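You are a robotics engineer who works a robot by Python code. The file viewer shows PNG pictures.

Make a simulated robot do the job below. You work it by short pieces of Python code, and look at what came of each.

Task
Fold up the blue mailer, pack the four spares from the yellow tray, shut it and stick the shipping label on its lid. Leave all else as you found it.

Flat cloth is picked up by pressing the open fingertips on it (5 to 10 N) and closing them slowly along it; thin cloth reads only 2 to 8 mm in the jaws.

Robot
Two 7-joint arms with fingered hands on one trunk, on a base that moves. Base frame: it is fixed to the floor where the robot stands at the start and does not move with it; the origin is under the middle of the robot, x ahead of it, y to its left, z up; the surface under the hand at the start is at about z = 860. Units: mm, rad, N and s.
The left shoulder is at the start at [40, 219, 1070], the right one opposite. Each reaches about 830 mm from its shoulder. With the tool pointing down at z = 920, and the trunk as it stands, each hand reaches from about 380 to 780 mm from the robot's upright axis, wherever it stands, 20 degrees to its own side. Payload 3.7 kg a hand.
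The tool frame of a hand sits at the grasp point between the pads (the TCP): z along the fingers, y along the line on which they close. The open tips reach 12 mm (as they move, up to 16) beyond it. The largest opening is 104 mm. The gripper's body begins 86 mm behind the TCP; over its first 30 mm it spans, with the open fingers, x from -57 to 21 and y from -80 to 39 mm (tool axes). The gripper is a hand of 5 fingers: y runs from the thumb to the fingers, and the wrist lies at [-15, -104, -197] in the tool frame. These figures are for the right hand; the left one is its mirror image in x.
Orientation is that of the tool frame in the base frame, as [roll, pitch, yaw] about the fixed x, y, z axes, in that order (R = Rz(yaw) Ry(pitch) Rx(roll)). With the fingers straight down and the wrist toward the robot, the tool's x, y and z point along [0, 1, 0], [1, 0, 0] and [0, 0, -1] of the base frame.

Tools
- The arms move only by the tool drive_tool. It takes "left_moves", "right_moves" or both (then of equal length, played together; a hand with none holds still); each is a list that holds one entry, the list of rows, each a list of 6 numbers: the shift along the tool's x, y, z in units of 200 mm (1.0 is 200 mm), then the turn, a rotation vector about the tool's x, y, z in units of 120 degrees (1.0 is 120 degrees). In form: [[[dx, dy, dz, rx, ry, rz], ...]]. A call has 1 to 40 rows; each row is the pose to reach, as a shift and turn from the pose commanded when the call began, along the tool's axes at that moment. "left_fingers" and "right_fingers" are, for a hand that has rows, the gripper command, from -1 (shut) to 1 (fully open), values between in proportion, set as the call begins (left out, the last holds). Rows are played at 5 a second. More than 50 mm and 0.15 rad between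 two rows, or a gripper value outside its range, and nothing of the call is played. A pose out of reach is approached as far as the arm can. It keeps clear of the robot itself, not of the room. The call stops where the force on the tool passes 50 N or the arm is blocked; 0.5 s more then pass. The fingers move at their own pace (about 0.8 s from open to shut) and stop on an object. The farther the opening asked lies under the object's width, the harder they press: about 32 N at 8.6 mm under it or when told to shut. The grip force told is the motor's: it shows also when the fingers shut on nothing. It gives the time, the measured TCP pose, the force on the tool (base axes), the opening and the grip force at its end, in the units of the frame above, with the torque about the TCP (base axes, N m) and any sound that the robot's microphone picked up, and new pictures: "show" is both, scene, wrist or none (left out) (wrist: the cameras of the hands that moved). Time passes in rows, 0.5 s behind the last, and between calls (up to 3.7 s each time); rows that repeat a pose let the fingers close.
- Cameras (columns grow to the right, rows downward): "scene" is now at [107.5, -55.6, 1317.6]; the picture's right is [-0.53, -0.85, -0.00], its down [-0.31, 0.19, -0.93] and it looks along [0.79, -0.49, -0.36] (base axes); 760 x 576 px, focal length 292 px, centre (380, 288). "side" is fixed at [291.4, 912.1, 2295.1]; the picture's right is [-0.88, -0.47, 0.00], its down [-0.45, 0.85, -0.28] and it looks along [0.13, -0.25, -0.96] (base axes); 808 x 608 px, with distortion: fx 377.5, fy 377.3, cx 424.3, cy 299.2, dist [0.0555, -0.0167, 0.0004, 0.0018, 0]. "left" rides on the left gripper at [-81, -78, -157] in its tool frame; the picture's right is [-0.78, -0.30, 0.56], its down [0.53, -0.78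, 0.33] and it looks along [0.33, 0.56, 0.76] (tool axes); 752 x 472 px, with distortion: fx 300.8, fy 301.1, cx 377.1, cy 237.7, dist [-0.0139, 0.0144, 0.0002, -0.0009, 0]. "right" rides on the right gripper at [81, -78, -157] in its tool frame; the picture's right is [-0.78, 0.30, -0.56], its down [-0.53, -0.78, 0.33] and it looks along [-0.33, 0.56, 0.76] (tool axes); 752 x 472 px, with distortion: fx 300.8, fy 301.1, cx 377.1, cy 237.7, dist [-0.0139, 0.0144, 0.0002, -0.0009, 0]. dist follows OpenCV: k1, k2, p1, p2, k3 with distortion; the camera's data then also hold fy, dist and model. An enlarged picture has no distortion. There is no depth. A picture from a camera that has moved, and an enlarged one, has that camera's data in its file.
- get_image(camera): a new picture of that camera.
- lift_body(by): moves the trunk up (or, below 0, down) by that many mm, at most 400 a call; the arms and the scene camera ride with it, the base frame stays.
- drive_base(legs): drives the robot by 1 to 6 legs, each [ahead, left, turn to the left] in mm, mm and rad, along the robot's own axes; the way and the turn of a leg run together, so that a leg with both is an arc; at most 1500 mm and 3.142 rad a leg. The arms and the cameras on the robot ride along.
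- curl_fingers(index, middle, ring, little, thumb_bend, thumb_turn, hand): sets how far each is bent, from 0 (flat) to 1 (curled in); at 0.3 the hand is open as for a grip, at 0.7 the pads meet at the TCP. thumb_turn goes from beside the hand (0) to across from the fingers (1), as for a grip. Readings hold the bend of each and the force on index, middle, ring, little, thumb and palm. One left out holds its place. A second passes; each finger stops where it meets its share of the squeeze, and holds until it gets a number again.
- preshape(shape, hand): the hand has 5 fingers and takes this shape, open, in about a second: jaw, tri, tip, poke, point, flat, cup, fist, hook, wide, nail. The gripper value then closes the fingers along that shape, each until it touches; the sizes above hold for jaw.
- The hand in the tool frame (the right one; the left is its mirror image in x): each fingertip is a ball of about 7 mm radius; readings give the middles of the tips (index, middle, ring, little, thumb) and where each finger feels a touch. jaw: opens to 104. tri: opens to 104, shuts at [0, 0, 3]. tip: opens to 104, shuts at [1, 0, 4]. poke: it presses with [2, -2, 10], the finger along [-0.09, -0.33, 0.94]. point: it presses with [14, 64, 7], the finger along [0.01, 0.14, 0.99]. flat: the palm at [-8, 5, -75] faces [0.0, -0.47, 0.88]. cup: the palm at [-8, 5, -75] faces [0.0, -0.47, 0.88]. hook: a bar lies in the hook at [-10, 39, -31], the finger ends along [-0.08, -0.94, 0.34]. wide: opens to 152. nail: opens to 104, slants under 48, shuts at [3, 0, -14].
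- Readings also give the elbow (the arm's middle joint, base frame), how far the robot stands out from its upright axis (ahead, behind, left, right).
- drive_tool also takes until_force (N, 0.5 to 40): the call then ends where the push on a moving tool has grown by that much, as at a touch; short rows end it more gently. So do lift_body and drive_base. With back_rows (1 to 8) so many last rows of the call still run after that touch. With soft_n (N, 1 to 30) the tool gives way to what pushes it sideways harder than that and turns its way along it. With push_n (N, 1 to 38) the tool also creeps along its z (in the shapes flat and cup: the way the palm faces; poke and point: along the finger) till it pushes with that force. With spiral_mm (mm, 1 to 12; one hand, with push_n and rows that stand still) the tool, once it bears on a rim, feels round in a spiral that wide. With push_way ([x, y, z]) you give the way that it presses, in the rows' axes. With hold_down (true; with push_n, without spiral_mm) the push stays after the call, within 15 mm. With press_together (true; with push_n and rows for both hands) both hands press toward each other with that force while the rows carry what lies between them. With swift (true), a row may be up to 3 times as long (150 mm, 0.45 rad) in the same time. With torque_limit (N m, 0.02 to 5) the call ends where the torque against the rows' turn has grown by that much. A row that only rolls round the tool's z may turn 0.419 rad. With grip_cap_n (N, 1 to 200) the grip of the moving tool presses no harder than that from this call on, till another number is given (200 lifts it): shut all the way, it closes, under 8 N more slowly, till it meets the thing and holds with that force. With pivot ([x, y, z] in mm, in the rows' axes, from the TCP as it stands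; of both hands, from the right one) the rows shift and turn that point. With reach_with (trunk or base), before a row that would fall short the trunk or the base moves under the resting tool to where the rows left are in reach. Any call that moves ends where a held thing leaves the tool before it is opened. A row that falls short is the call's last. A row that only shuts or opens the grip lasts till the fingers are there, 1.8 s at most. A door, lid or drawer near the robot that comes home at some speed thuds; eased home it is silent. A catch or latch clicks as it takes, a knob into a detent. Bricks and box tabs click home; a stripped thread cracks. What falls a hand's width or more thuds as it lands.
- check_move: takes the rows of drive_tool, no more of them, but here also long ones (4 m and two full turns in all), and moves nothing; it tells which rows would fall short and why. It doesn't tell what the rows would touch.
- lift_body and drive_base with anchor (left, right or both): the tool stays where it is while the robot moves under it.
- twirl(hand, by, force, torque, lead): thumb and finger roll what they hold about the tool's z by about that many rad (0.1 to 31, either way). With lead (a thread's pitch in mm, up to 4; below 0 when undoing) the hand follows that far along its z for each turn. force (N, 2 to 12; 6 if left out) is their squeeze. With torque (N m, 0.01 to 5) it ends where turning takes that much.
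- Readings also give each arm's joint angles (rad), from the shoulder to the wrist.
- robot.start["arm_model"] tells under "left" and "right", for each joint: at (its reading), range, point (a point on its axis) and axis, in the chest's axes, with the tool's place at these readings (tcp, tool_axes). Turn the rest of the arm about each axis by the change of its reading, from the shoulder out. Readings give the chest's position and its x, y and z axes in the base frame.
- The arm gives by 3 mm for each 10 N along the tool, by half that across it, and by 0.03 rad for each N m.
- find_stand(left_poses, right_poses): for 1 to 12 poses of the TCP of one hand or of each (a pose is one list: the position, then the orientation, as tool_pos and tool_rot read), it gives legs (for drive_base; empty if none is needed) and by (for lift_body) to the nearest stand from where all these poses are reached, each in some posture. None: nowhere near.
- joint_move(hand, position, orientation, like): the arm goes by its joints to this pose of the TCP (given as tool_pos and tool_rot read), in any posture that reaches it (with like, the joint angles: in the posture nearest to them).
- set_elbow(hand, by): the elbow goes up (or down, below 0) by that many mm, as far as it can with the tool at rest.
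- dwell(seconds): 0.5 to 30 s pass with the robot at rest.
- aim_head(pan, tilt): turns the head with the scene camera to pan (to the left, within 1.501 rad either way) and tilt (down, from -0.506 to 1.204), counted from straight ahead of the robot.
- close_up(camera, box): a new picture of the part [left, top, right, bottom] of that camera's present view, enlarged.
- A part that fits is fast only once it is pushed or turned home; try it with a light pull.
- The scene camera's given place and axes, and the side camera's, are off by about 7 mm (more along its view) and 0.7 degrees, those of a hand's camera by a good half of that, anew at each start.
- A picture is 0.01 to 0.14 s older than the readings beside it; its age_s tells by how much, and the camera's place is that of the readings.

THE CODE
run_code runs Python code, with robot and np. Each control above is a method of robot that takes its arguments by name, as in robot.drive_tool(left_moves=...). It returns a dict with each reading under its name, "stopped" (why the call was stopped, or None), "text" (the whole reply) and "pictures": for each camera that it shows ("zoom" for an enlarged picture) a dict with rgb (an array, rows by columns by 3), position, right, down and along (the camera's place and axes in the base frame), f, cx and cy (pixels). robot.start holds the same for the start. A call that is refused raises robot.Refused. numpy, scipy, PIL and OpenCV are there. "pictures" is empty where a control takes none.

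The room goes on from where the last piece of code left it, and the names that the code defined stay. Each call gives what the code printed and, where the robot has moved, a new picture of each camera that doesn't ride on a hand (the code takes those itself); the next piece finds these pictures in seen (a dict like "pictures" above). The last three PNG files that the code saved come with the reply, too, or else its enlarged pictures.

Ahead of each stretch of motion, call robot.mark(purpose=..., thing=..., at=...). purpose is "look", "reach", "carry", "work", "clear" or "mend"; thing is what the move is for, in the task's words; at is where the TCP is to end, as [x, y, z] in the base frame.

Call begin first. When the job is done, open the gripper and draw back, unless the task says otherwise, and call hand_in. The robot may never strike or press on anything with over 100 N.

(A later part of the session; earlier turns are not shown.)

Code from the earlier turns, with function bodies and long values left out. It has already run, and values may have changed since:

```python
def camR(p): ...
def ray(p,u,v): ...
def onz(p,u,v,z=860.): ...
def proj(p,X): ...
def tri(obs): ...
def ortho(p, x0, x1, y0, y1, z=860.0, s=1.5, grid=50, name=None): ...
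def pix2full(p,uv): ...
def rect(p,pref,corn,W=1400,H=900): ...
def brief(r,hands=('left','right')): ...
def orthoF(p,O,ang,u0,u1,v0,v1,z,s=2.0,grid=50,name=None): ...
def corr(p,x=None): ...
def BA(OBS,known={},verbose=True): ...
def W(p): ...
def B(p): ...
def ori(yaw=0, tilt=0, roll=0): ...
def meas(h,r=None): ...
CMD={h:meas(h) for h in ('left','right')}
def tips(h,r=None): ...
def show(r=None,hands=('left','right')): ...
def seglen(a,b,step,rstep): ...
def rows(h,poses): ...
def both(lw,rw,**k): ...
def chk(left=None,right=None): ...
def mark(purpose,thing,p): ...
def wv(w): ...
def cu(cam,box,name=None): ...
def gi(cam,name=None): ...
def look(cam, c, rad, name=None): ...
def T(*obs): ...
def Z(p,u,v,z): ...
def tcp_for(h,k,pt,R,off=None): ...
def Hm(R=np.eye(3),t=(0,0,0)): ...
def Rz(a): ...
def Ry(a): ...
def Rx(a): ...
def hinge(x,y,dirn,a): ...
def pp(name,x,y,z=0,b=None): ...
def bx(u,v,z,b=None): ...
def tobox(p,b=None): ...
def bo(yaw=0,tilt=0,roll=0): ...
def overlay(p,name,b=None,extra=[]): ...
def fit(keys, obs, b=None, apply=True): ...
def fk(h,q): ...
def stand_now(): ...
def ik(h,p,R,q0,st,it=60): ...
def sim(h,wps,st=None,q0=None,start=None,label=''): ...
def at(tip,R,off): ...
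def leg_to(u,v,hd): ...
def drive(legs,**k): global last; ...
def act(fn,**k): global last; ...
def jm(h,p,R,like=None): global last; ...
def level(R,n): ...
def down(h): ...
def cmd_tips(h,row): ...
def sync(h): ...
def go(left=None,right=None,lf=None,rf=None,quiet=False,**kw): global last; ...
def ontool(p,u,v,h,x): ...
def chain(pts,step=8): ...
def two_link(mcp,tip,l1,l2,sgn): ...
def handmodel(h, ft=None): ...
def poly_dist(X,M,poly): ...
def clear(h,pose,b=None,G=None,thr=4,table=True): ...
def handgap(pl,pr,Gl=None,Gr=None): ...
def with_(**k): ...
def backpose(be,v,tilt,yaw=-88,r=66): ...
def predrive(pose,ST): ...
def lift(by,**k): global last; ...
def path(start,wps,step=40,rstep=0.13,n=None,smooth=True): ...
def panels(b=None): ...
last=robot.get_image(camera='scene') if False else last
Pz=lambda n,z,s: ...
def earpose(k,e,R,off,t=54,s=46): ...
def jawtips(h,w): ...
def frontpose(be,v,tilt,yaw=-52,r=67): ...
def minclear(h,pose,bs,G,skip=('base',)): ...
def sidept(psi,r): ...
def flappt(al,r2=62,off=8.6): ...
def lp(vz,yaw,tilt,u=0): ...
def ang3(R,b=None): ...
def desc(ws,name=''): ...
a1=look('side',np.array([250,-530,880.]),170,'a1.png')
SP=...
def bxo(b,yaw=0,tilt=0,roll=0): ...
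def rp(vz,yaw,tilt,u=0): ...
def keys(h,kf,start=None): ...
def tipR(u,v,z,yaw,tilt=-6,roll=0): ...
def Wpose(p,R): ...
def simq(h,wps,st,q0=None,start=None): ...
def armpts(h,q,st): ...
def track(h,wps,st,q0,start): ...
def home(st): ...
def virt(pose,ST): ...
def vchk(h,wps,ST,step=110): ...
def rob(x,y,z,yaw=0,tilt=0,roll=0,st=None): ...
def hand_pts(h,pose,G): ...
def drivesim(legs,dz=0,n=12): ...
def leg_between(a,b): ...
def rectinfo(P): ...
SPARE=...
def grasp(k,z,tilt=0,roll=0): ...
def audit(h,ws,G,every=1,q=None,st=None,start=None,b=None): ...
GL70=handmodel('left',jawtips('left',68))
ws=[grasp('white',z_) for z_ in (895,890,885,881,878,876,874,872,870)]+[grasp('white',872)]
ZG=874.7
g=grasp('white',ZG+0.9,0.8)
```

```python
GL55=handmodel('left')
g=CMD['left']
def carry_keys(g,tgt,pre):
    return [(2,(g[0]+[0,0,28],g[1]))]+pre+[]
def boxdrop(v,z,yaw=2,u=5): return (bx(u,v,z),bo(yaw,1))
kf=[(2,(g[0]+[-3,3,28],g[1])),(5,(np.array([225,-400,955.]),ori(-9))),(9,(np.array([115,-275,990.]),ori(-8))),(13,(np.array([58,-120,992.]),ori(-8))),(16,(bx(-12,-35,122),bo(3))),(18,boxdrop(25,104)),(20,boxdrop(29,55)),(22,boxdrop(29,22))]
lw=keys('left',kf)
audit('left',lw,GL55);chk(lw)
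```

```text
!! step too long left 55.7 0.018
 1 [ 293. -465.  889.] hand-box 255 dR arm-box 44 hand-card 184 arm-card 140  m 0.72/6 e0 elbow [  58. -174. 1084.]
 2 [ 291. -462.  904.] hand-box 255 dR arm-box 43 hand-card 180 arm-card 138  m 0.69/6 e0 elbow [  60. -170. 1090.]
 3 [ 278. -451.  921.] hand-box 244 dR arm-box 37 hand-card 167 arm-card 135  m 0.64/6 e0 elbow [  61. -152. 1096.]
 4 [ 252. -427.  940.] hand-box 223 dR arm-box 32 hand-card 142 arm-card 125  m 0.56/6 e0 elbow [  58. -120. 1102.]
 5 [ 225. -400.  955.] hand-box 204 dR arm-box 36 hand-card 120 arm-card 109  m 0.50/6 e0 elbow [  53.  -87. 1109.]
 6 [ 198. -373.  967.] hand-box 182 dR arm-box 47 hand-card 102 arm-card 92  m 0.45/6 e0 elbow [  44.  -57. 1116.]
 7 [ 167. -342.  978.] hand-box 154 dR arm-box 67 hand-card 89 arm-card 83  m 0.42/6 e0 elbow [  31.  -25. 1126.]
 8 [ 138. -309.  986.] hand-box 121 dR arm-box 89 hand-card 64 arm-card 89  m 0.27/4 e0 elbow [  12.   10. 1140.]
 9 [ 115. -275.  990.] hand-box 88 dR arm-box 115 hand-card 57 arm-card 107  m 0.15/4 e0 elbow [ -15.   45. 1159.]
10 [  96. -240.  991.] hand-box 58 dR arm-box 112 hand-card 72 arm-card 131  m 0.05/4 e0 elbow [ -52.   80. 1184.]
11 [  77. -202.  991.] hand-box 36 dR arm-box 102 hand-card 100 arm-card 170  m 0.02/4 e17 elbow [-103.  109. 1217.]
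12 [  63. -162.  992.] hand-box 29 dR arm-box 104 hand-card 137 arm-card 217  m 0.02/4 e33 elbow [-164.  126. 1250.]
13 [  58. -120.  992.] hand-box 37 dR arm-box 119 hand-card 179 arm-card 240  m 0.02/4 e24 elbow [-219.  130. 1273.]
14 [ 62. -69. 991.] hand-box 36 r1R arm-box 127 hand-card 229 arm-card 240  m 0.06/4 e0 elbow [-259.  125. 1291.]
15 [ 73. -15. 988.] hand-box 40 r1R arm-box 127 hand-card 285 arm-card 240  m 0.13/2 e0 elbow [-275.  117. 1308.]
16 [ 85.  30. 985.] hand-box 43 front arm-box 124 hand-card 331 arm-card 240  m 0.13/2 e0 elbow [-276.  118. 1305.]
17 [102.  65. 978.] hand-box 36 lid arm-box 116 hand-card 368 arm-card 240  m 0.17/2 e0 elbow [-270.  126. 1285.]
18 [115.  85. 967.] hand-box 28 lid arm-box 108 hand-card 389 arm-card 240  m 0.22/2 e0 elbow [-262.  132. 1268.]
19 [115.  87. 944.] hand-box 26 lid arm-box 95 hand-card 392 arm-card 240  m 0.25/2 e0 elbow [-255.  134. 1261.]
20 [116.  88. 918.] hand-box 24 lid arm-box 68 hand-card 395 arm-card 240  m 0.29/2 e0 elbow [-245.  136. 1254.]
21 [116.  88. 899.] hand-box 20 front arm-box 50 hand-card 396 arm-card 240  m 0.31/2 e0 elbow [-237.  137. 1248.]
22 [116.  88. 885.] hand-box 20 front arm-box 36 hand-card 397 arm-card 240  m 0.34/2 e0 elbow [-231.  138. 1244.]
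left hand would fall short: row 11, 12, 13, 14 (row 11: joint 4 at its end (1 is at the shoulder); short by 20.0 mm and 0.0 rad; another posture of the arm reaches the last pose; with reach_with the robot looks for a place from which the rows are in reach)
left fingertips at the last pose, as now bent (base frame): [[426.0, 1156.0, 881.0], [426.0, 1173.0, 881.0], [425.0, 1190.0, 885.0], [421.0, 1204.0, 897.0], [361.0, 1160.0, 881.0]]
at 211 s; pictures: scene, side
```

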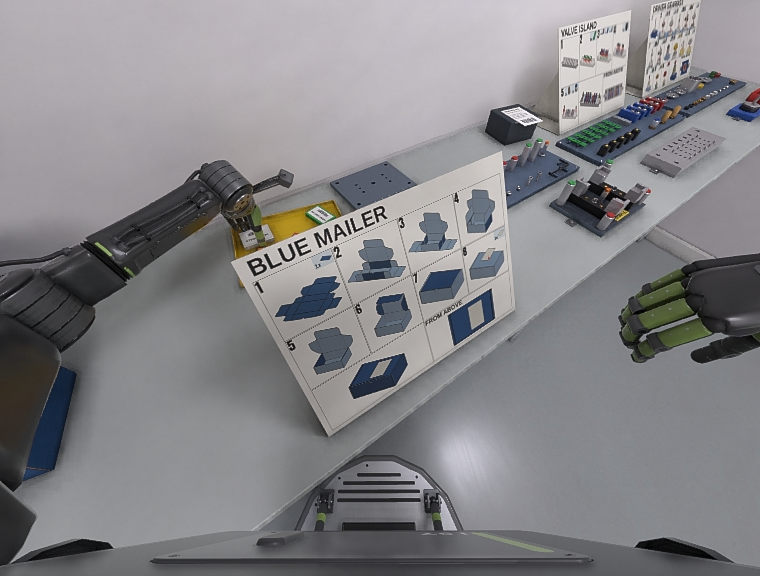

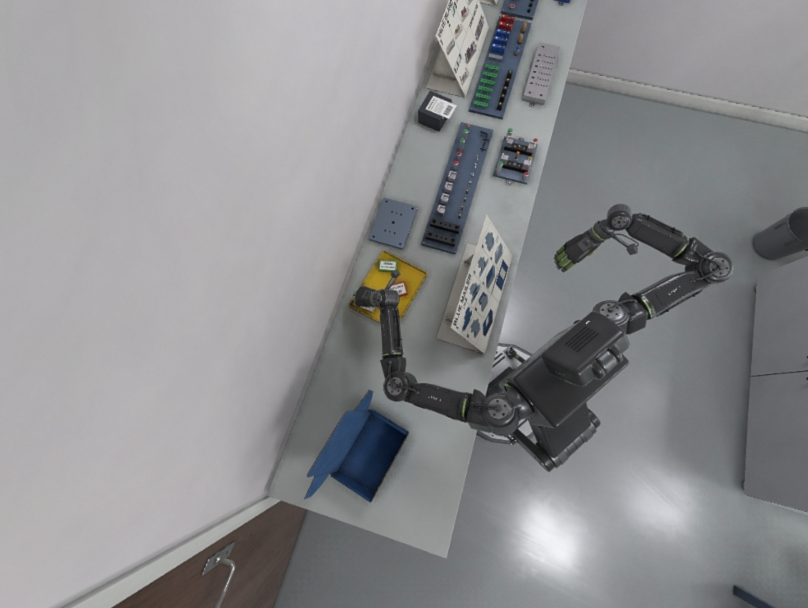

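```python
MID=[(np.array([130,-285,975.]),ori(-14,-10)),(np.array([66,-150,978.]),ori(-14,-21)),(bx(-16,-70,114),bo(1,-12))]
kf=[(2,(g[0]+[-3,3,28],g[1])),(5,(np.array([225,-400,950.]),ori(-9,-1))),(9,MID[0]),(13,MID[1]),(16,MID[2]),(19,(bx(0,20,104),bo(2,-1))),(21,boxdrop(29,58)),(23,boxdrop(29,22))]
lw=keys('left',kf)
audit('left',lw,GL55);chk(lw)
```

```text
!! step too long left 53.8 0.074
 1 [ 293. -465.  889.] hand-box 255 dR arm-box 44 hand-card 184 arm-card 140  m 0.72/6 e0 elbow [  58. -174. 1084.]
 2 [ 291. -462.  904.] hand-box 255 dR arm-box 43 hand-card 180 arm-card 138  m 0.69/6 e0 elbow [  60. -170. 1090.]
 3 [ 278. -450.  920.] hand-box 244 dR arm-box 37 hand-card 166 arm-card 135  m 0.63/6 e0 elbow [  60. -152. 1095.]
 4 [ 252. -426.  937.] hand-box 223 dR arm-box 32 hand-card 142 arm-card 125  m 0.56/6 e0 elbow [  58. -120. 1101.]
 5 [ 225. -400.  950.] hand-box 203 dR arm-box 34 hand-card 122 arm-card 112  m 0.51/6 e0 elbow [  53.  -89. 1107.]
 6 [ 201. -374.  959.] hand-box 183 dR arm-box 42 hand-card 113 arm-card 102  m 0.48/6 e0 elbow [  45.  -60. 1115.]
 7 [ 176. -346.  966.] hand-box 157 dR arm-box 57 hand-card 106 arm-card 102  m 0.47/6 e0 elbow [  33.  -30. 1124.]
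 8 [ 151. -316.  972.] hand-box 129 dR arm-box 73 hand-card 89 arm-card 112  m 0.43/4 e0 elbow [  18.    0. 1136.]
 9 [ 130. -285.  975.] hand-box 101 dR arm-box 86 hand-card 84 arm-card 125  m 0.35/4 e0 elbow [  -2.   29. 1150.]
10 [ 109. -254.  976.] hand-box 72 dR arm-box 87 hand-card 90 arm-card 142  m 0.29/4 e0 elbow [ -24.   55. 1166.]
11 [  88. -222.  977.] hand-box 43 dR arm-box 78 hand-card 104 arm-card 162  m 0.25/4 e0 elbow [ -51.   79. 1184.]
12 [  72. -188.  978.] hand-box 20 dR arm-box 72 hand-card 127 arm-card 187  m 0.23/4 e0 elbow [ -82.   99. 1204.]
13 [  66. -150.  978.] hand-box 11 dR arm-box 69 hand-card 158 arm-card 220  m 0.24/4 e0 elbow [-118.  115. 1225.]
14 [  67. -102.  978.] hand-box 19 dR arm-box 68 hand-card 202 arm-card 240  m 0.26/4 e0 elbow [-164.  127. 1248.]
15 [ 69. -48. 977.] hand-box 14 r1R arm-box 77 hand-card 253 arm-card 240  m 0.30/4 e0 elbow [-212.  132. 1263.]
16 [ 73.  -3. 977.] hand-box 35 r2R arm-box 95 hand-card 297 arm-card 240  m 0.27/2 e0 elbow [-246.  134. 1264.]
17 [ 83.  33. 975.] hand-box 38 front arm-box 104 hand-card 334 arm-card 240  m 0.23/2 e0 elbow [-264.  135. 1257.]
18 [ 98.  64. 972.] hand-box 37 lid arm-box 108 hand-card 367 arm-card 240  m 0.21/2 e0 elbow [-271.  137. 1244.]
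19 [109.  81. 967.] hand-box 32 lid arm-box 108 hand-card 384 arm-card 240  m 0.22/2 e0 elbow [-272.  139. 1233.]
20 [113.  86. 947.] hand-box 28 lid arm-box 99 hand-card 391 arm-card 240  m 0.23/2 e0 elbow [-269.  141. 1224.]
21 [116.  88. 921.] hand-box 24 lid arm-box 71 hand-card 395 arm-card 240  m 0.26/2 e0 elbow [-263.  142. 1215.]
22 [116.  88. 902.] hand-box 21 front arm-box 52 hand-card 396 arm-card 240  m 0.28/2 e0 elbow [-257.  143. 1210.]
23 [116.  88. 885.] hand-box 20 front arm-box 36 hand-card 397 arm-card 240  m 0.30/2 e0 elbow [-252.  144. 1206.]
every row is in reach
left fingertips at the last pose, as now bent (base frame): [[426.0, 1156.0, 881.0], [426.0, 1173.0, 881.0], [425.0, 1190.0, 885.0], [421.0, 1204.0, 897.0], [361.0, 1160.0, 881.0]]
at 211 s; pictures: scene, side
```

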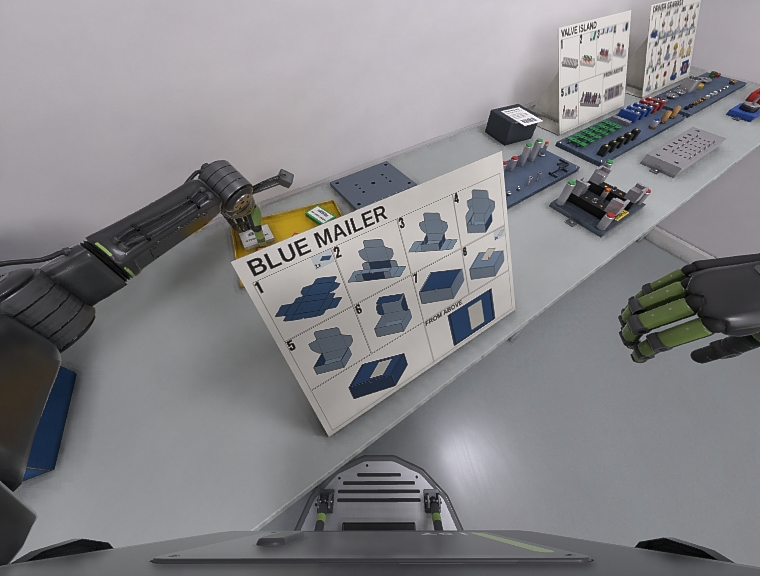

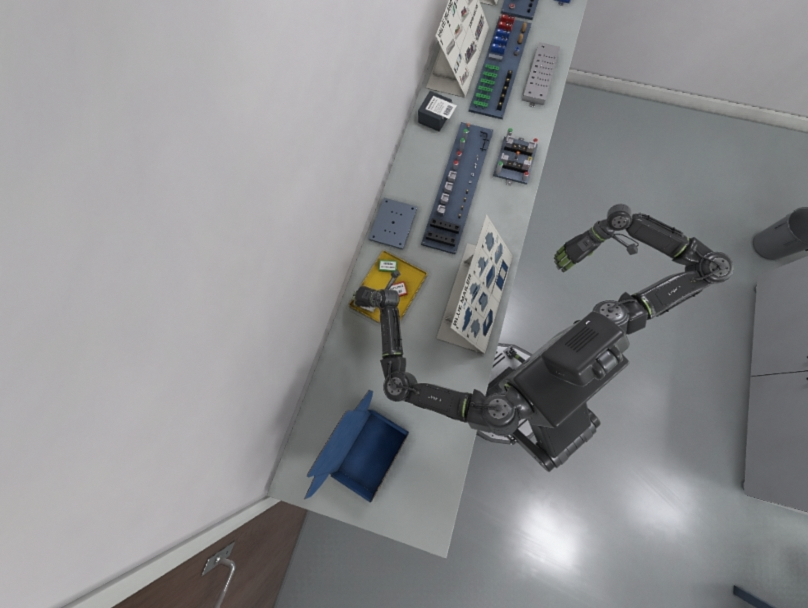

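```python
MID=[(np.array([125,-290,977.]),ori(-14,-11)),(np.array([52,-165,985.]),ori(-15,-22)),(bx(-20,-72,120),bo(1,-13))]
kf=[(2,(g[0]+[-3,3,28],g[1])),(5,(np.array([225,-400,950.]),ori(-9,-1))),(9,MID[0]),(13,MID[1]),(17,MID[2]),(20,(bx(0,20,104),bo(2,-1))),(22,boxdrop(29,58)),(24,boxdrop(29,22))]
lw=keys('left',kf)
print(min(minclear('left',w_,[panels()],GL55) for w_ in lw))
t_=robot.check_move(left_moves=rows('left',lw))['text'];print(t_[:120])
if t_.startswith('every'):
    mark('carry','spare: VALVE SEALS',boxdrop(29,13)[0])
    go(left=lw)
    l=gi('left','l.png');sd=look('side',bx(0,0,40),200,'sd.png')
```

```text
(19.7, 'front')
every row is in reach
left fingertips at the last pose, as now bent (base frame): [[426.0, 1156.0, 881.0], [426.0, 1173.
t 216.0 stopped: None chest z 1183.4 []
  left p [114.2   92.09 886.6 ] err [-1.51  3.44  1.92] 0.3 F [-0.38 -0.33 -0.7 ] w 47.5 elbow [-259.48  140.69 1187.  ] ff [7.5, 4.9, 2.3, 0.0, 14.9, 0.0]
     q [1.508, 2.295, -1.897, 1.817, 1.581, -0.539, -0.101]
  TEXT: left joints allow a turn about the tool's z of: [2.793, 0.0]
at 216 s; pictures: scene, side, l.png, sd.png
```

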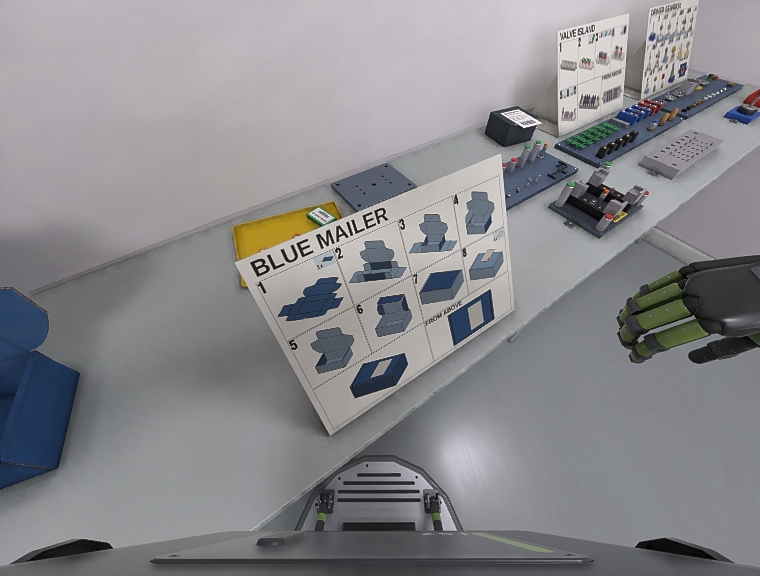

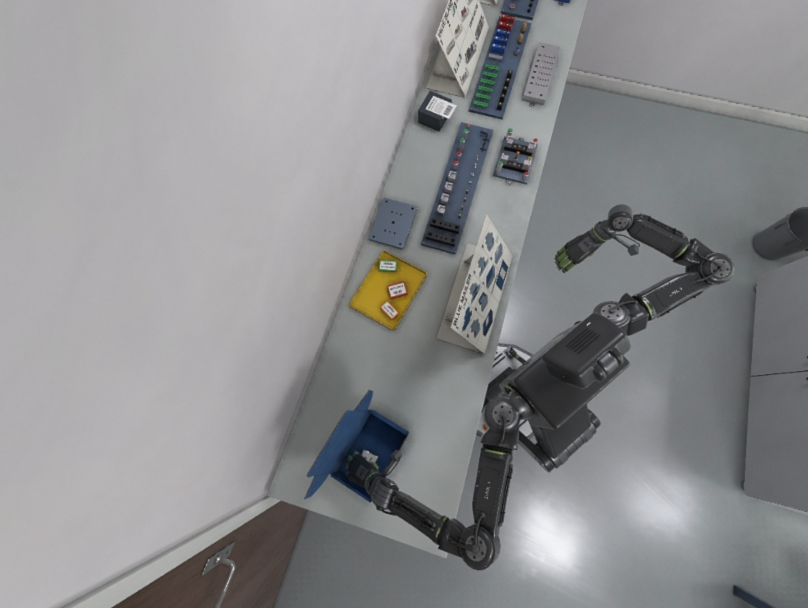

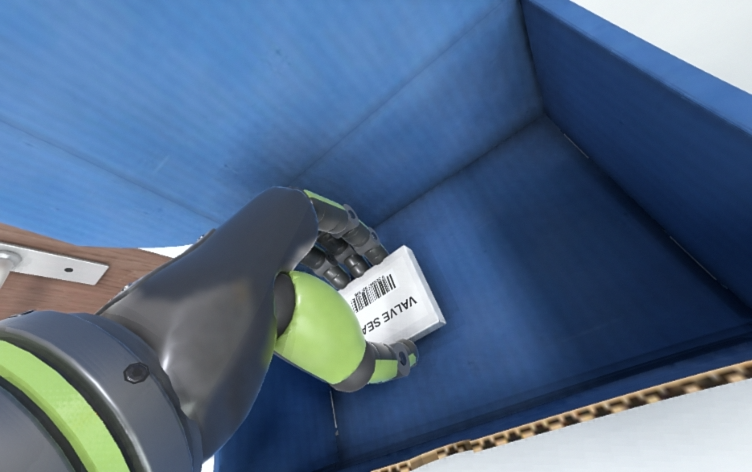

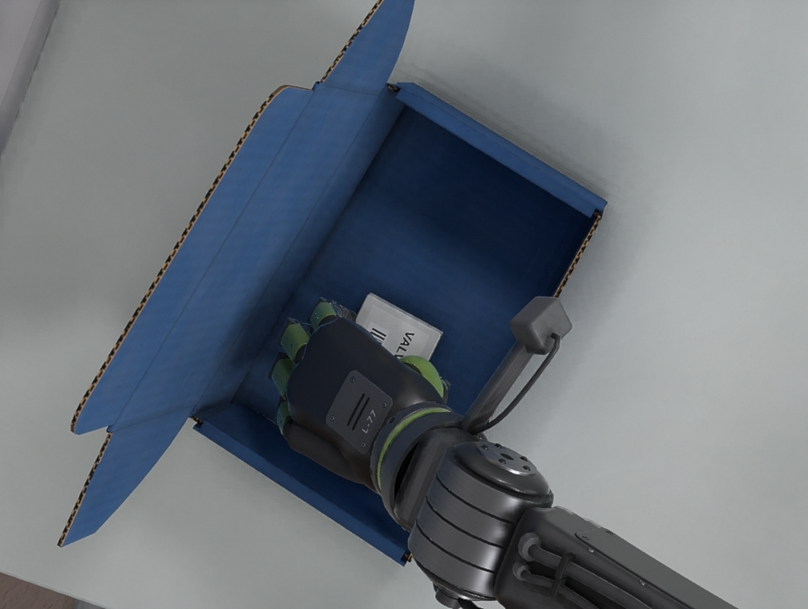

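```python
go(left=[boxdrop(29,17),boxdrop(29,13),boxdrop(29,12.7)])
print(tips('left')[:,2])
def back_keys(v,z0,k,via,tilt=0.8,roll=0):
    ga=grasp(k,875.7,tilt,roll)
    return [(1,boxdrop(v,z0)),(3,boxdrop(v,58)),(5,(bx(0,v-9,104),bo(2,-1))),(8,MID[2]),(12,MID[1])]+via(ga)
def via_red(ga): return [(16,(np.array([118,-300,975.]),ori(-26,-11))),(21,(np.array([178,-470,935.]),ori(-50,-1))),(24,(ga[0]+[-2,5,24],ga[1])),(26,(ga[0]+[0,0,6],ga[1])),(28,ga)]
lw=keys('left',back_keys(29,13,'red',via_red))
audit('left',lw,GL70,every=2);chk(lw)
```

```text
t 217.4 stopped: None chest z 1182.0 []
  left p [114.2   89.13 875.5 ] err [-1.39  1.07 -0.21] 0.4 F [ 0.19 -0.55 -0.1 ] w 47.5 elbow [-257.7   137.96 1188.1 ] ff [7.4, 4.9, 2.3, 0.1, 14.9, 0.0]
     q [1.51, 2.281, -1.929, 1.813, 1.56, -0.511, -0.082]
  TEXT: left joints allow a turn about the tool's z of: [2.793, 0.0]
[871.05 871.71 876.48 887.89 871.84]
 1 [116.  88. 876.] hand-box 15 back arm-box 27 hand-card 398 arm-card 241  m 0.29/2 e0 elbow [-257.  145. 1186.]
 3 [116.  88. 921.] hand-box 19 lid arm-box 71 hand-card 395 arm-card 241  m 0.25/2 e0 elbow [-269.  144. 1199.]
 5 [109.  81. 967.] hand-box 26 lid arm-box 108 hand-card 384 arm-card 241  m 0.22/2 e0 elbow [-276.  142. 1216.]
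 7 [ 81.  31. 980.] hand-box 38 lid arm-box 104 hand-card 332 arm-card 241  m 0.23/2 e0 elbow [-266.  139. 1242.]
 9 [ 62. -41. 984.] hand-box 18 r1R arm-box 86 hand-card 259 arm-card 241  m 0.30/4 e0 elbow [-224.  136. 1254.]
11 [  53. -125.  985.] hand-box 21 dR arm-box 83 hand-card 178 arm-card 239  m 0.21/4 e0 elbow [-149.  125. 1238.]
13 [  60. -200.  984.] hand-box 37 dR arm-box 86 hand-card 113 arm-card 172  m 0.20/4 e0 elbow [ -73.   94. 1201.]
15 [ 100. -267.  979.] hand-box 91 dR arm-box 97 hand-card 76 arm-card 133  m 0.29/4 e0 elbow [ -19.   50. 1163.]
17 [ 132. -335.  970.] hand-box 148 dR arm-box 74 hand-card 59 arm-card 107  m 0.42/4 e0 elbow [  18.   -1. 1132.]
19 [ 158. -408.  954.] hand-box 182 dR arm-box 42 hand-card 64 arm-card 95  m 0.59/4 e0 elbow [  40.  -54. 1108.]
21 [ 178. -470.  935.] hand-box 212 dR arm-box 31 hand-card 80 arm-card 106  m 0.79/4 e0 elbow [  51. -102. 1091.]
23 [ 193. -521.  911.] hand-box 245 dR arm-box 38 hand-card 101 arm-card 115  m 0.93/6 e0 elbow [  54. -147. 1079.]
25 [ 198. -537.  889.] hand-box 257 dR arm-box 44 hand-card 116 arm-card 119  m 0.99/6 e0 elbow [  52. -164. 1070.]
27 [ 199. -539.  878.] hand-box 257 dR arm-box 46 hand-card 122 arm-card 122  m 1.01/6 e0 elbow [  50. -166. 1065.]
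28 [ 199. -539.  876.] hand-box 257 dR arm-box 46 hand-card 123 arm-card 122  m 1.01/6 e0 elbow [  50. -166. 1064.]
every row is in reach
left fingertips at the last pose, as now bent (base frame): [[623.0, 540.0, 872.0], [635.0, 552.0, 872.0], [647.0, 564.0, 876.0], [655.0, 577.0, 888.0], [581.0, 590.0, 872.0]]
at 217 s; pictures: scene, side
```

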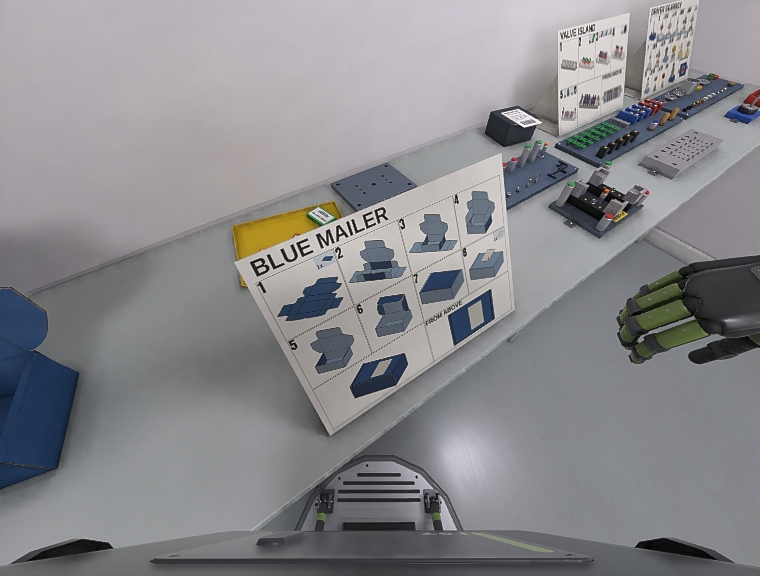

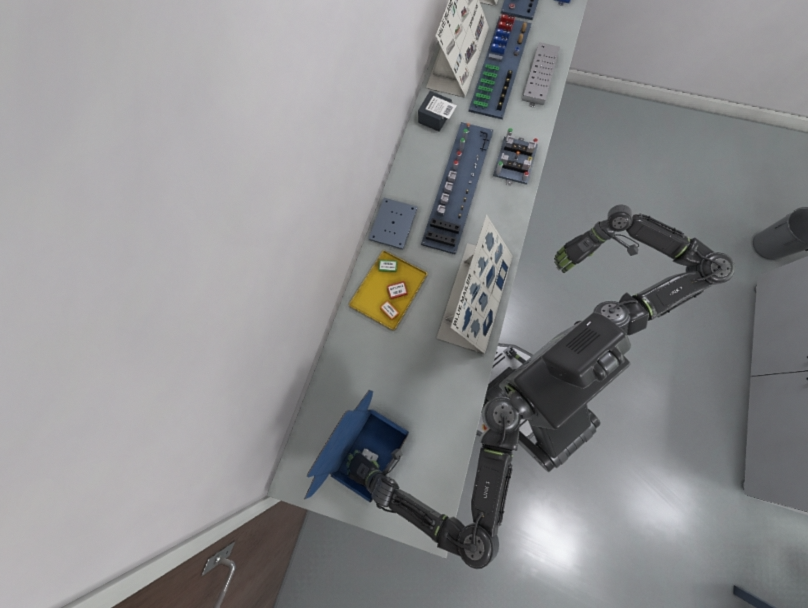

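```python
mark('clear','spare: VALVE SEALS',bx(0,20,104))
go(left=lw[:5],lf=wv(68),quiet=True) if False else None
mark('reach','spare: BITS PH 2',lw[-1][0])
go(left=lw,lf=wv(68))
print(tips('left')[:,2])
l=cu('left',[300,170,540,420],'l.png');sd=look('side',bx(0,0,40),200,'sd.png')
```

```text
t 223.2 stopped: None chest z 1177.8 []
  left p [ 200.45 -541.49  876.  ] err [ 1.39 -2.9   0.4 ] 0.1 F [0.63 0.07 1.9 ] w 68.3 elbow [  52.56 -167.39 1063.4 ] ff [0.0, 0.1, 0.0, 0.0, 1.9, 0.0]
     q [1.08, 0.649, -1.133, 1.422, 0.958, -1.002, 0.354]
  TEXT: left joints allow a turn about the tool's z of: [1.222, -2.094]
[873.09 872.7  875.71 888.31 872.27]
at 223 s; pictures: scene, side, l.png, sd.png
```

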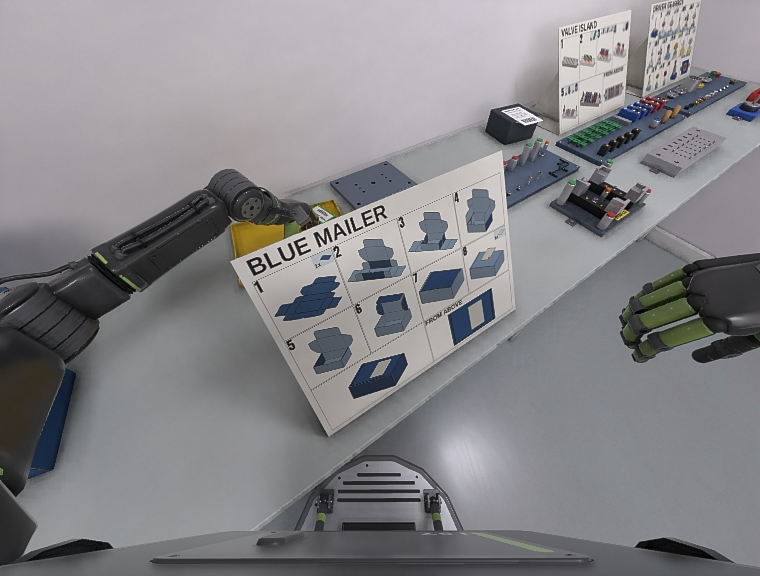

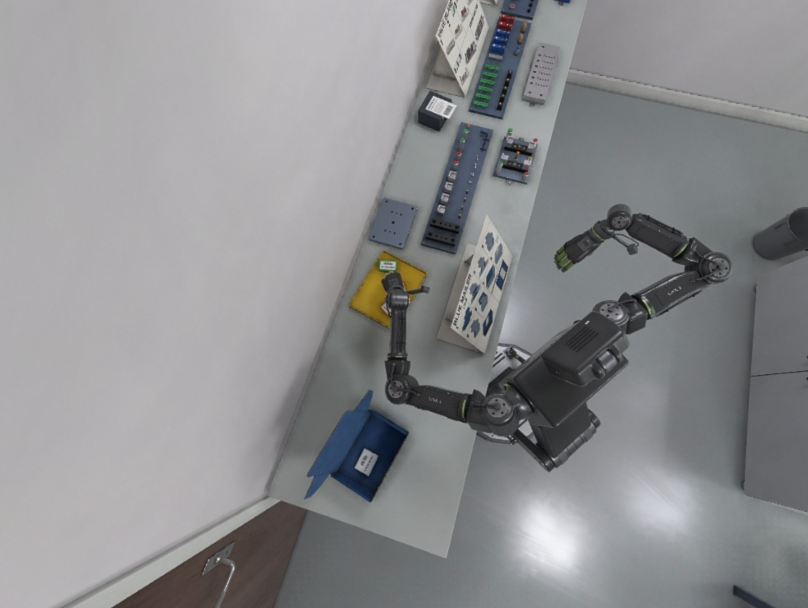

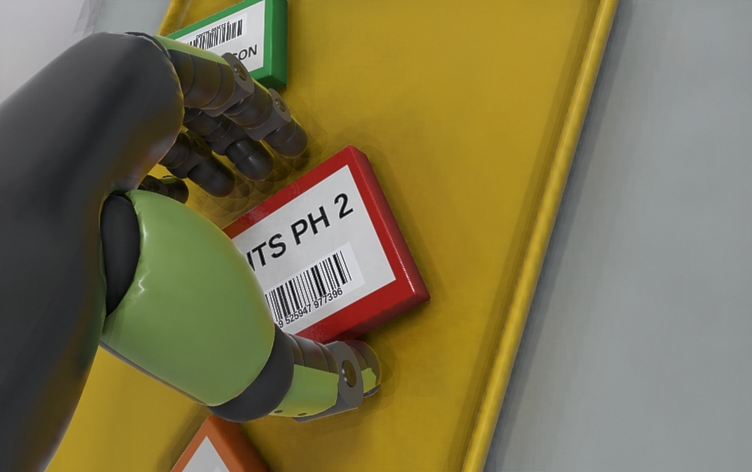

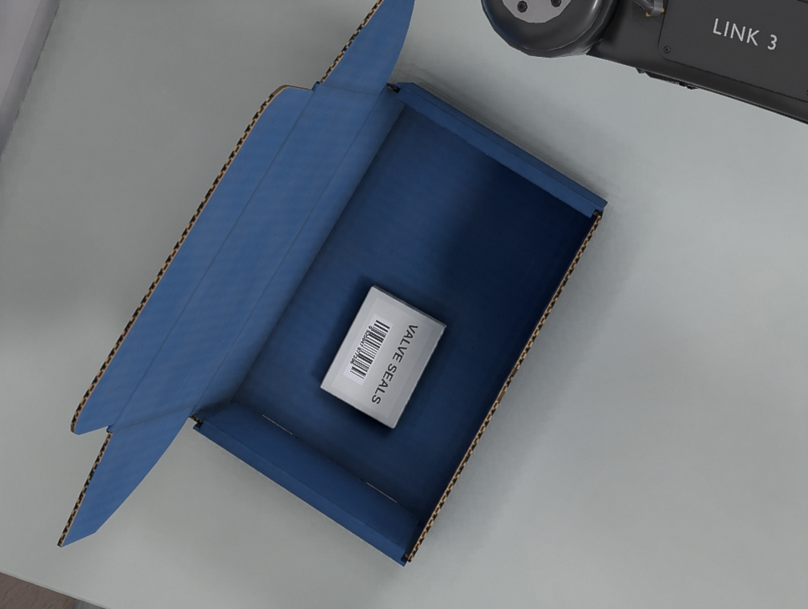

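```python
g=grasp('red',876.0,-0.3)
go(left=[g]*5,lf=-1,grip_cap_n=15)
print(last['left_fingertips'],last['left_touch'],last['left_gripper_force'])
def place_keys(g,via,v,zend):
    return [(2,(g[0]+[-2,3,28],g[1]))]+via+[(0,MID[1]),(4,MID[2])]
kf=[(2,(g[0]+[-2,4,28],g[1])),(5,(np.array([178,-470,938.]),ori(-50,-1))),(10,(np.array([118,-300,975.]),ori(-26,-11))),(14,MID[1]),(18,(bx(-18,-78,120),bo(1,-13))),(20,(bx(-2,-54,104),bo(2,-4))),(22,boxdrop(-50,58,u=4)),(24,boxdrop(-50,22,u=4)),(26,boxdrop(-50,13.6,u=4))]
lw=keys('left',kf)
audit('left',lw,handmodel('left'),every=2);chk(lw)
```

```text
t 224.7 stopped: None chest z 1177.8 []
  left p [ 200.02 -541.6   875.7 ] err [ 1.07 -2.89 -0.44] 0.1 F [-0.9   0.09  3.  ] w 50.2 elbow [  54.65 -167.62 1064.3 ] ff [8.2, 4.2, 1.3, 0.0, 10.6, 0.1]
     q [1.091, 0.639, -1.134, 1.41, 0.967, -1.021, 0.347]
  TEXT: left joints allow a turn about the tool's z of: [1.222, -2.094]
[[-6.6, 32.8, 3.9], [10.8, 31.8, 4.2], [27.7, 31.5, 0.2], [43.1, 42.0, -11.6], [-0.2, -34.5, 2.4]] [[-7.1, 29.7, 6.8], [10.8, 27.1, 4.8], [27.2, 26.2, 0.2], None, [0.4, -30.3, 2.9]] 15.2
 1 [ 198. -538.  891.] hand-box 260 dR arm-box 45 hand-card 116 arm-card 120  m 0.96/6 e0 elbow [  54. -168. 1069.]
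 3 [ 193. -522.  916.] hand-box 250 dR arm-box 38 hand-card 100 arm-card 115  m 0.89/6 e0 elbow [  56. -152. 1079.]
 5 [ 178. -470.  938.] hand-box 213 dR arm-box 30 hand-card 79 arm-card 106  m 0.79/4 e0 elbow [  52. -103. 1090.]
 7 [ 158. -408.  956.] hand-box 182 dR arm-box 42 hand-card 63 arm-card 95  m 0.58/4 e0 elbow [  40.  -53. 1106.]
 9 [ 132. -335.  970.] hand-box 148 dR arm-box 73 hand-card 59 arm-card 107  m 0.42/4 e0 elbow [  18.   -2. 1128.]
11 [ 100. -267.  979.] hand-box 91 dR arm-box 97 hand-card 77 arm-card 133  m 0.29/4 e0 elbow [ -19.   49. 1158.]
13 [  60. -200.  984.] hand-box 37 dR arm-box 86 hand-card 114 arm-card 173  m 0.20/4 e0 elbow [ -74.   94. 1198.]
15 [  54. -123.  985.] hand-box 26 dR arm-box 82 hand-card 180 arm-card 239  m 0.21/4 e0 elbow [-151.  124. 1244.]
17 [ 63. -36. 984.] hand-box 20 r1R arm-box 86 hand-card 264 arm-card 239  m 0.31/4 e0 elbow [-226.  132. 1265.]
19 [ 80.   2. 977.] hand-box 36 lid arm-box 99 hand-card 303 arm-card 239  m 0.25/2 e0 elbow [-255.  135. 1257.]
21 [ 95.  11. 946.] hand-box 26 lid arm-box 99 hand-card 313 arm-card 239  m 0.24/2 e0 elbow [-263.  138. 1242.]
23 [ 97.  12. 899.] hand-box 20 front arm-box 50 hand-card 318 arm-card 239  m 0.29/2 e0 elbow [-252.  142. 1224.]
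25 [ 97.  12. 879.] hand-box 19 front arm-box 30 hand-card 319 arm-card 239  m 0.31/2 e0 elbow [-246.  143. 1213.]
26 [ 97.  12. 876.] hand-box 19 front arm-box 27 hand-card 320 arm-card 239  m 0.32/2 e0 elbow [-246.  143. 1211.]
every row is in reach
left fingertips at the last pose, as now bent (base frame): [[427.0, 1076.0, 873.0], [426.0, 1093.0, 873.0], [425.0, 1110.0, 876.0], [435.0, 1126.0, 889.0], [360.0, 1081.0, 872.0]]
at 225 s; pictures: scene, side
```

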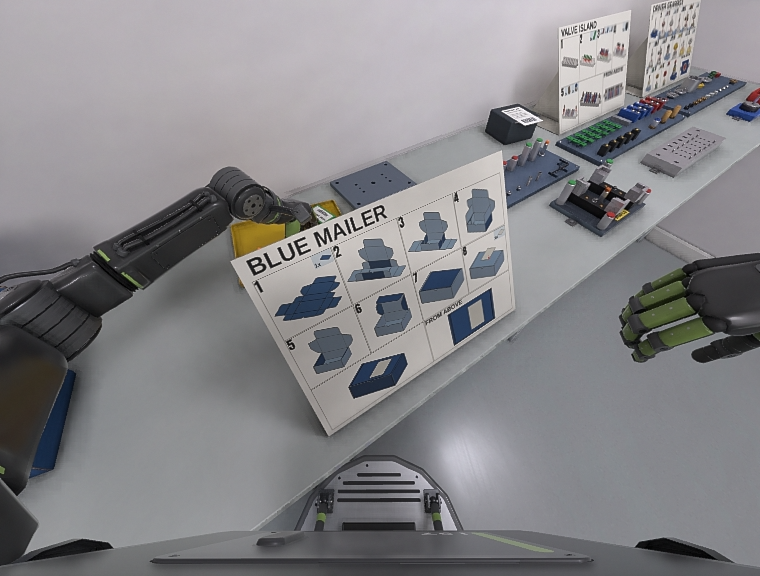

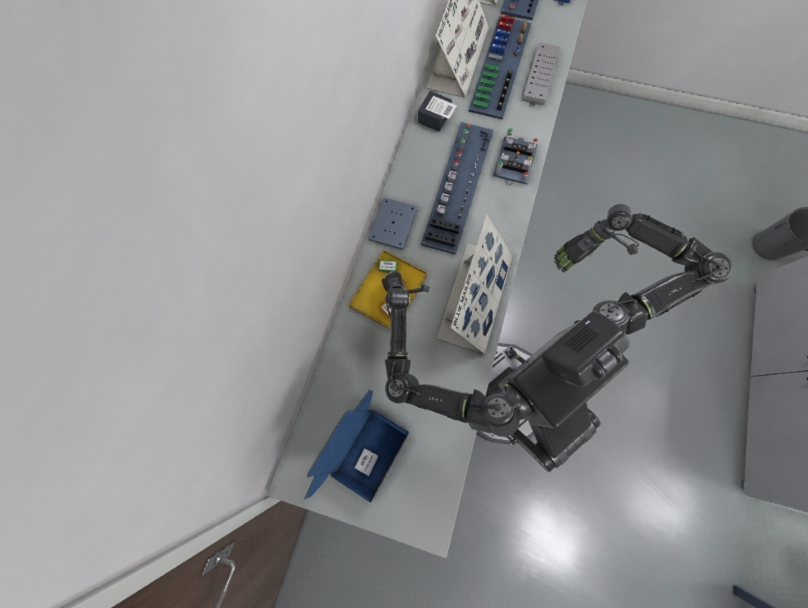

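```python
def boxdrop(v,z,yaw=2,u=5): return (bx(u,v,z),bo(yaw,0))
kf=kf[:6]+[(22,boxdrop(-51,58,u=4)),(24,boxdrop(-51,22,u=4)),(26,boxdrop(-51,13.4,u=4))]
lw=keys('left',kf)
mark('carry','spare: BITS PH 2',lw[-1][0])
go(left=lw)
print(tips('left')[:,2])
l=gi('left','l.png');a7=look('side',np.array([230,-530,880.]),150,'a7.png')
```

```text
t 230.2 stopped: None chest z 1178.5 []
  left p [ 96.18   9.53 876.5 ] err [-0.61 -0.6   0.34] 0.1 F [-0.14 -0.18  0.  ] w 48.7 elbow [-245.28  140.67 1212.8 ] ff [7.6, 4.6, 1.8, 0.1, 14.1, 0.1]
     q [1.367, 2.253, -1.887, 2.091, 1.093, -0.492, 0.522]
  TEXT: left joints allow a turn about the tool's z of: [0.0, -2.443]
[872.04 871.76 876.18 888.9  874.04]
at 230 s; pictures: scene, side, l.png, a7.png
```

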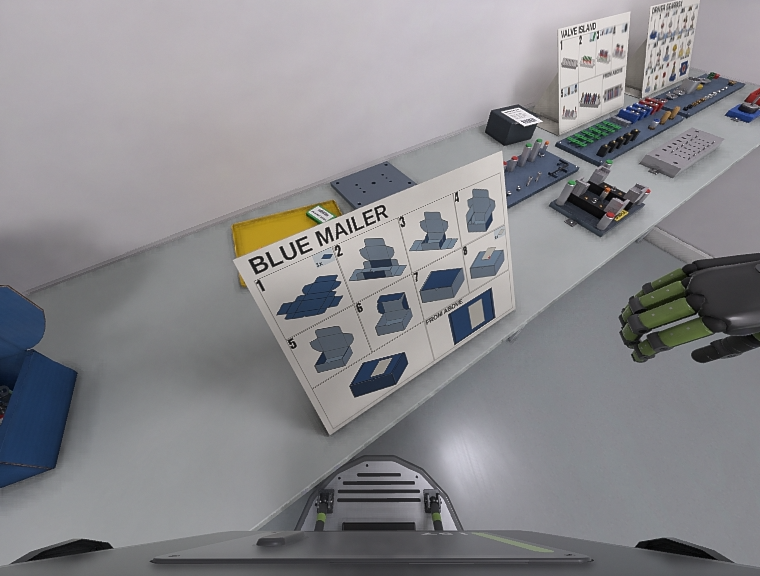

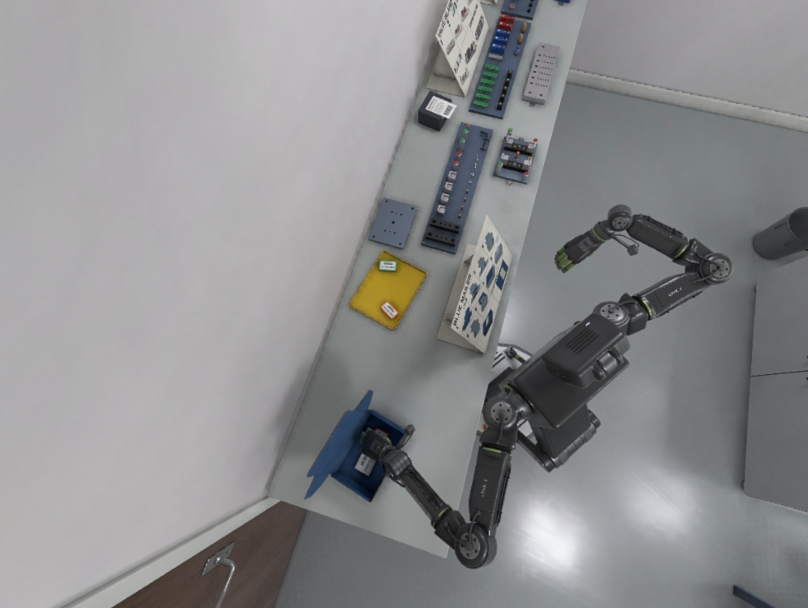

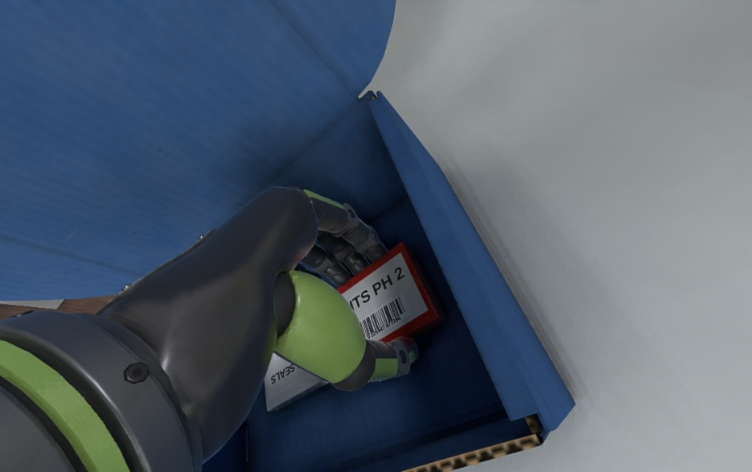

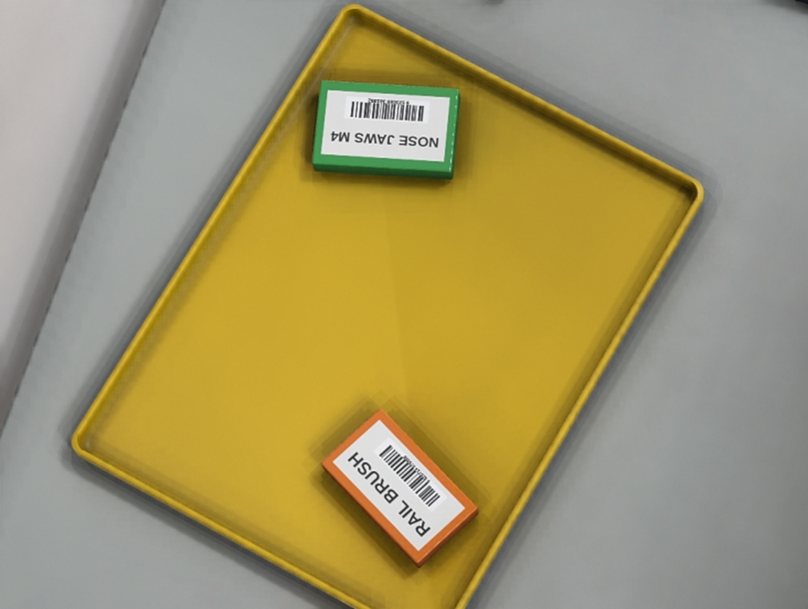

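```python
print(rectinfo(np.array([Z(a7,*c,873) for c in [(313,162),(321,81),(460,87),(453,171)]])),rectinfo(np.array([Z(a1,*c[0],873) for c in SP['green']])))
print(rectinfo(np.array([Z(a7,*c,873) for c in [(323,464),(381,409),(479,510),(421,562)]])),rectinfo(np.array([Z(a1,*c[0],873) for c in SP['orange']])))
ga=grasp('green',887,0.8,5)
kf=[(1,boxdrop(-51,13.4,u=4)),(3,boxdrop(-51,58,u=4)),(5,(bx(-2,-54,104),bo(2,-4))),(7,(bx(-18,-78,120),bo(1,-13))),(11,MID[1]),(15,(np.array([122,-300,975.]),ori(-28,-11))),(21,(np.array([210,-490,945.]),ori(-60,-2,3))),(26,(ga[0]+[-6,14,16],ga[1])),(28,ga)]
lw=keys('left',kf)
audit('left',lw,GL70,every=2);chk(lw+[grasp('green',876,0.8,5)])
```

```text
[ 272.1 -621.1  873. ]  44.3 @-76.7  70.3 @-166.8 [ 272.3 -621.3  873. ]  44.4 @-76.6  69.9 @-166.3
[ 207.2 -445.4  873. ]  38.3 @-119.1  69.8 @151.0 [ 207.2 -445.7  873. ]  37.9 @-118.9  69.6 @151.3
 1 [ 97.  11. 876.] hand-box 15 back arm-box 28 hand-card 319 arm-card 240  m 0.32/2 e0 elbow [-244.  144. 1209.]
 3 [ 97.  11. 921.] hand-box 19 lid arm-box 73 hand-card 315 arm-card 240  m 0.27/2 e0 elbow [-257.  140. 1231.]
 5 [ 90.   9. 967.] hand-box 26 lid arm-box 102 hand-card 311 arm-card 240  m 0.24/2 e0 elbow [-261.  136. 1251.]
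 7 [ 69. -11. 983.] hand-box 31 r2R arm-box 95 hand-card 290 arm-card 240  m 0.27/2 e0 elbow [-244.  133. 1265.]
 9 [ 57. -77. 984.] hand-box 19 r1R arm-box 77 hand-card 224 arm-card 240  m 0.26/4 e0 elbow [-194.  129. 1264.]
11 [  52. -165.  985.] hand-box 19 dR arm-box 83 hand-card 142 arm-card 202  m 0.19/4 e0 elbow [-110.  110. 1229.]
13 [  79. -234.  982.] hand-box 62 dR arm-box 89 hand-card 92 arm-card 150  m 0.24/4 e0 elbow [ -43.   73. 1177.]
15 [ 122. -300.  975.] hand-box 120 dR arm-box 83 hand-card 68 arm-card 124  m 0.37/4 e0 elbow [   1.   23. 1132.]
17 [ 153. -366.  967.] hand-box 166 dR arm-box 50 hand-card 68 arm-card 111  m 0.54/4 e0 elbow [  30.  -32. 1103.]
19 [ 183. -431.  957.] hand-box 196 dR arm-box 29 hand-card 84 arm-card 120  m 0.67/6 e0 elbow [  47.  -86. 1087.]
21 [ 210. -490.  945.] hand-box 233 dR arm-box 32 hand-card 108 arm-card 132  m 0.78/6 e0 elbow [  55. -139. 1080.]
23 [ 237. -546.  930.] hand-box 276 dR arm-box 59 hand-card 139 arm-card 134  m 0.88/6 e0 elbow [  56. -198. 1081.]
25 [ 261. -593.  912.] hand-box 318 dR arm-box 110 hand-card 170 arm-card 93  m 0.75/2 e0 elbow [  47. -263. 1090.]
27 [ 271. -616.  895.] hand-box 340 dR arm-box 159 hand-card 186 arm-card 49  m 0.45/4 e0 elbow [  32. -310. 1103.]
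28 [ 273. -621.  887.] hand-box 345 dR arm-box 177 hand-card 191 arm-card 33  m 0.33/4 e0 elbow [  24. -327. 1109.]
every row is in reach
left fingertips at the last pose, as now bent (base frame): [[705.0, 469.0, 872.0], [720.0, 476.0, 873.0], [734.0, 483.0, 879.0], [748.0, 486.0, 892.0], [682.0, 530.0, 872.0]]
at 230 s; pictures: scene, side
```

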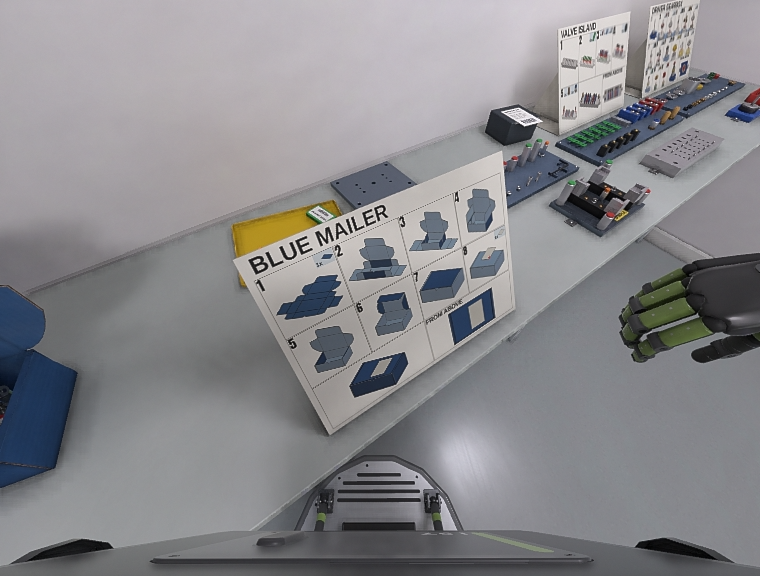

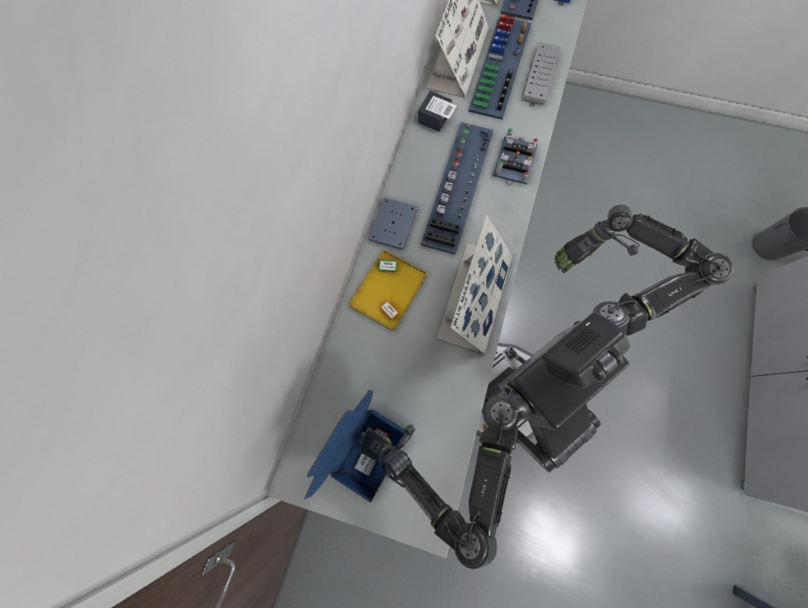

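```python
SPARE['green'].update(yaw=-71.5,c=(272.2,-621.2),x=0)
ga=grasp('green',888,0.8,8)
kf=kf[:6]+[(21,(np.array([210,-490,945.]),ori(-58,-2,5))),(26,(ga[0]+[-6,16,16],ga[1])),(28,(ga[0]+[-1,2.5,0],ga[1]))]
lw=keys('left',kf)
q=audit('left',lw+[grasp('green',876,0.8,8)],GL70,every=27)
mark('reach','spare: NOSE JAWS M4',grasp('green',876)[0])
go(left=lw,lf=wv(59))
print(tips('left'))
l=cu('left',[300,170,540,420],'l.png');sd=look('side',np.array([0,-360,1110.]),150,'sd.png')
```

```text
1 [ 97.  11. 876.] hand-box 15 back arm-box 28 hand-card 319 arm-card 240  m 0.32/2 e0 elbow [-244.  144. 1209.]
28 [ 271. -619.  888.] hand-box 344 dR arm-box 147 hand-card 180 arm-card 60  m 0.59/4 e0 elbow [  33. -299. 1091.]
29 [ 272. -621.  876.] hand-box 346 dR arm-box 156 hand-card 186 arm-card 53  m 0.53/4 e0 elbow [  29. -307. 1089.]
t 237.7 stopped: None chest z 1179.3 []
  left p [ 274.04 -617.4   886.7 ] err [ 2.65  0.99 -0.69] 0.2 F [-0.02  0.41  0.3 ] w 60.2 elbow [  40.91 -287.76 1089.5 ] ff [0.0, 0.1, 0.0, 0.1, 0.0, 0.0]
     q [1.241, 0.274, -1.045, 0.702, 1.134, -0.922, -0.38]
  TEXT: left joints allow a turn about the tool's z of: [0.175, -1.571]
[[ 280.15 -653.97  882.88]
 [ 296.37 -647.96  884.94]
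 [ 310.66 -643.6   890.71]
 [ 324.82 -641.71  904.87]
 [ 262.69 -580.64  883.94]]
at 238 s; pictures: scene, side, l.png, sd.png
```

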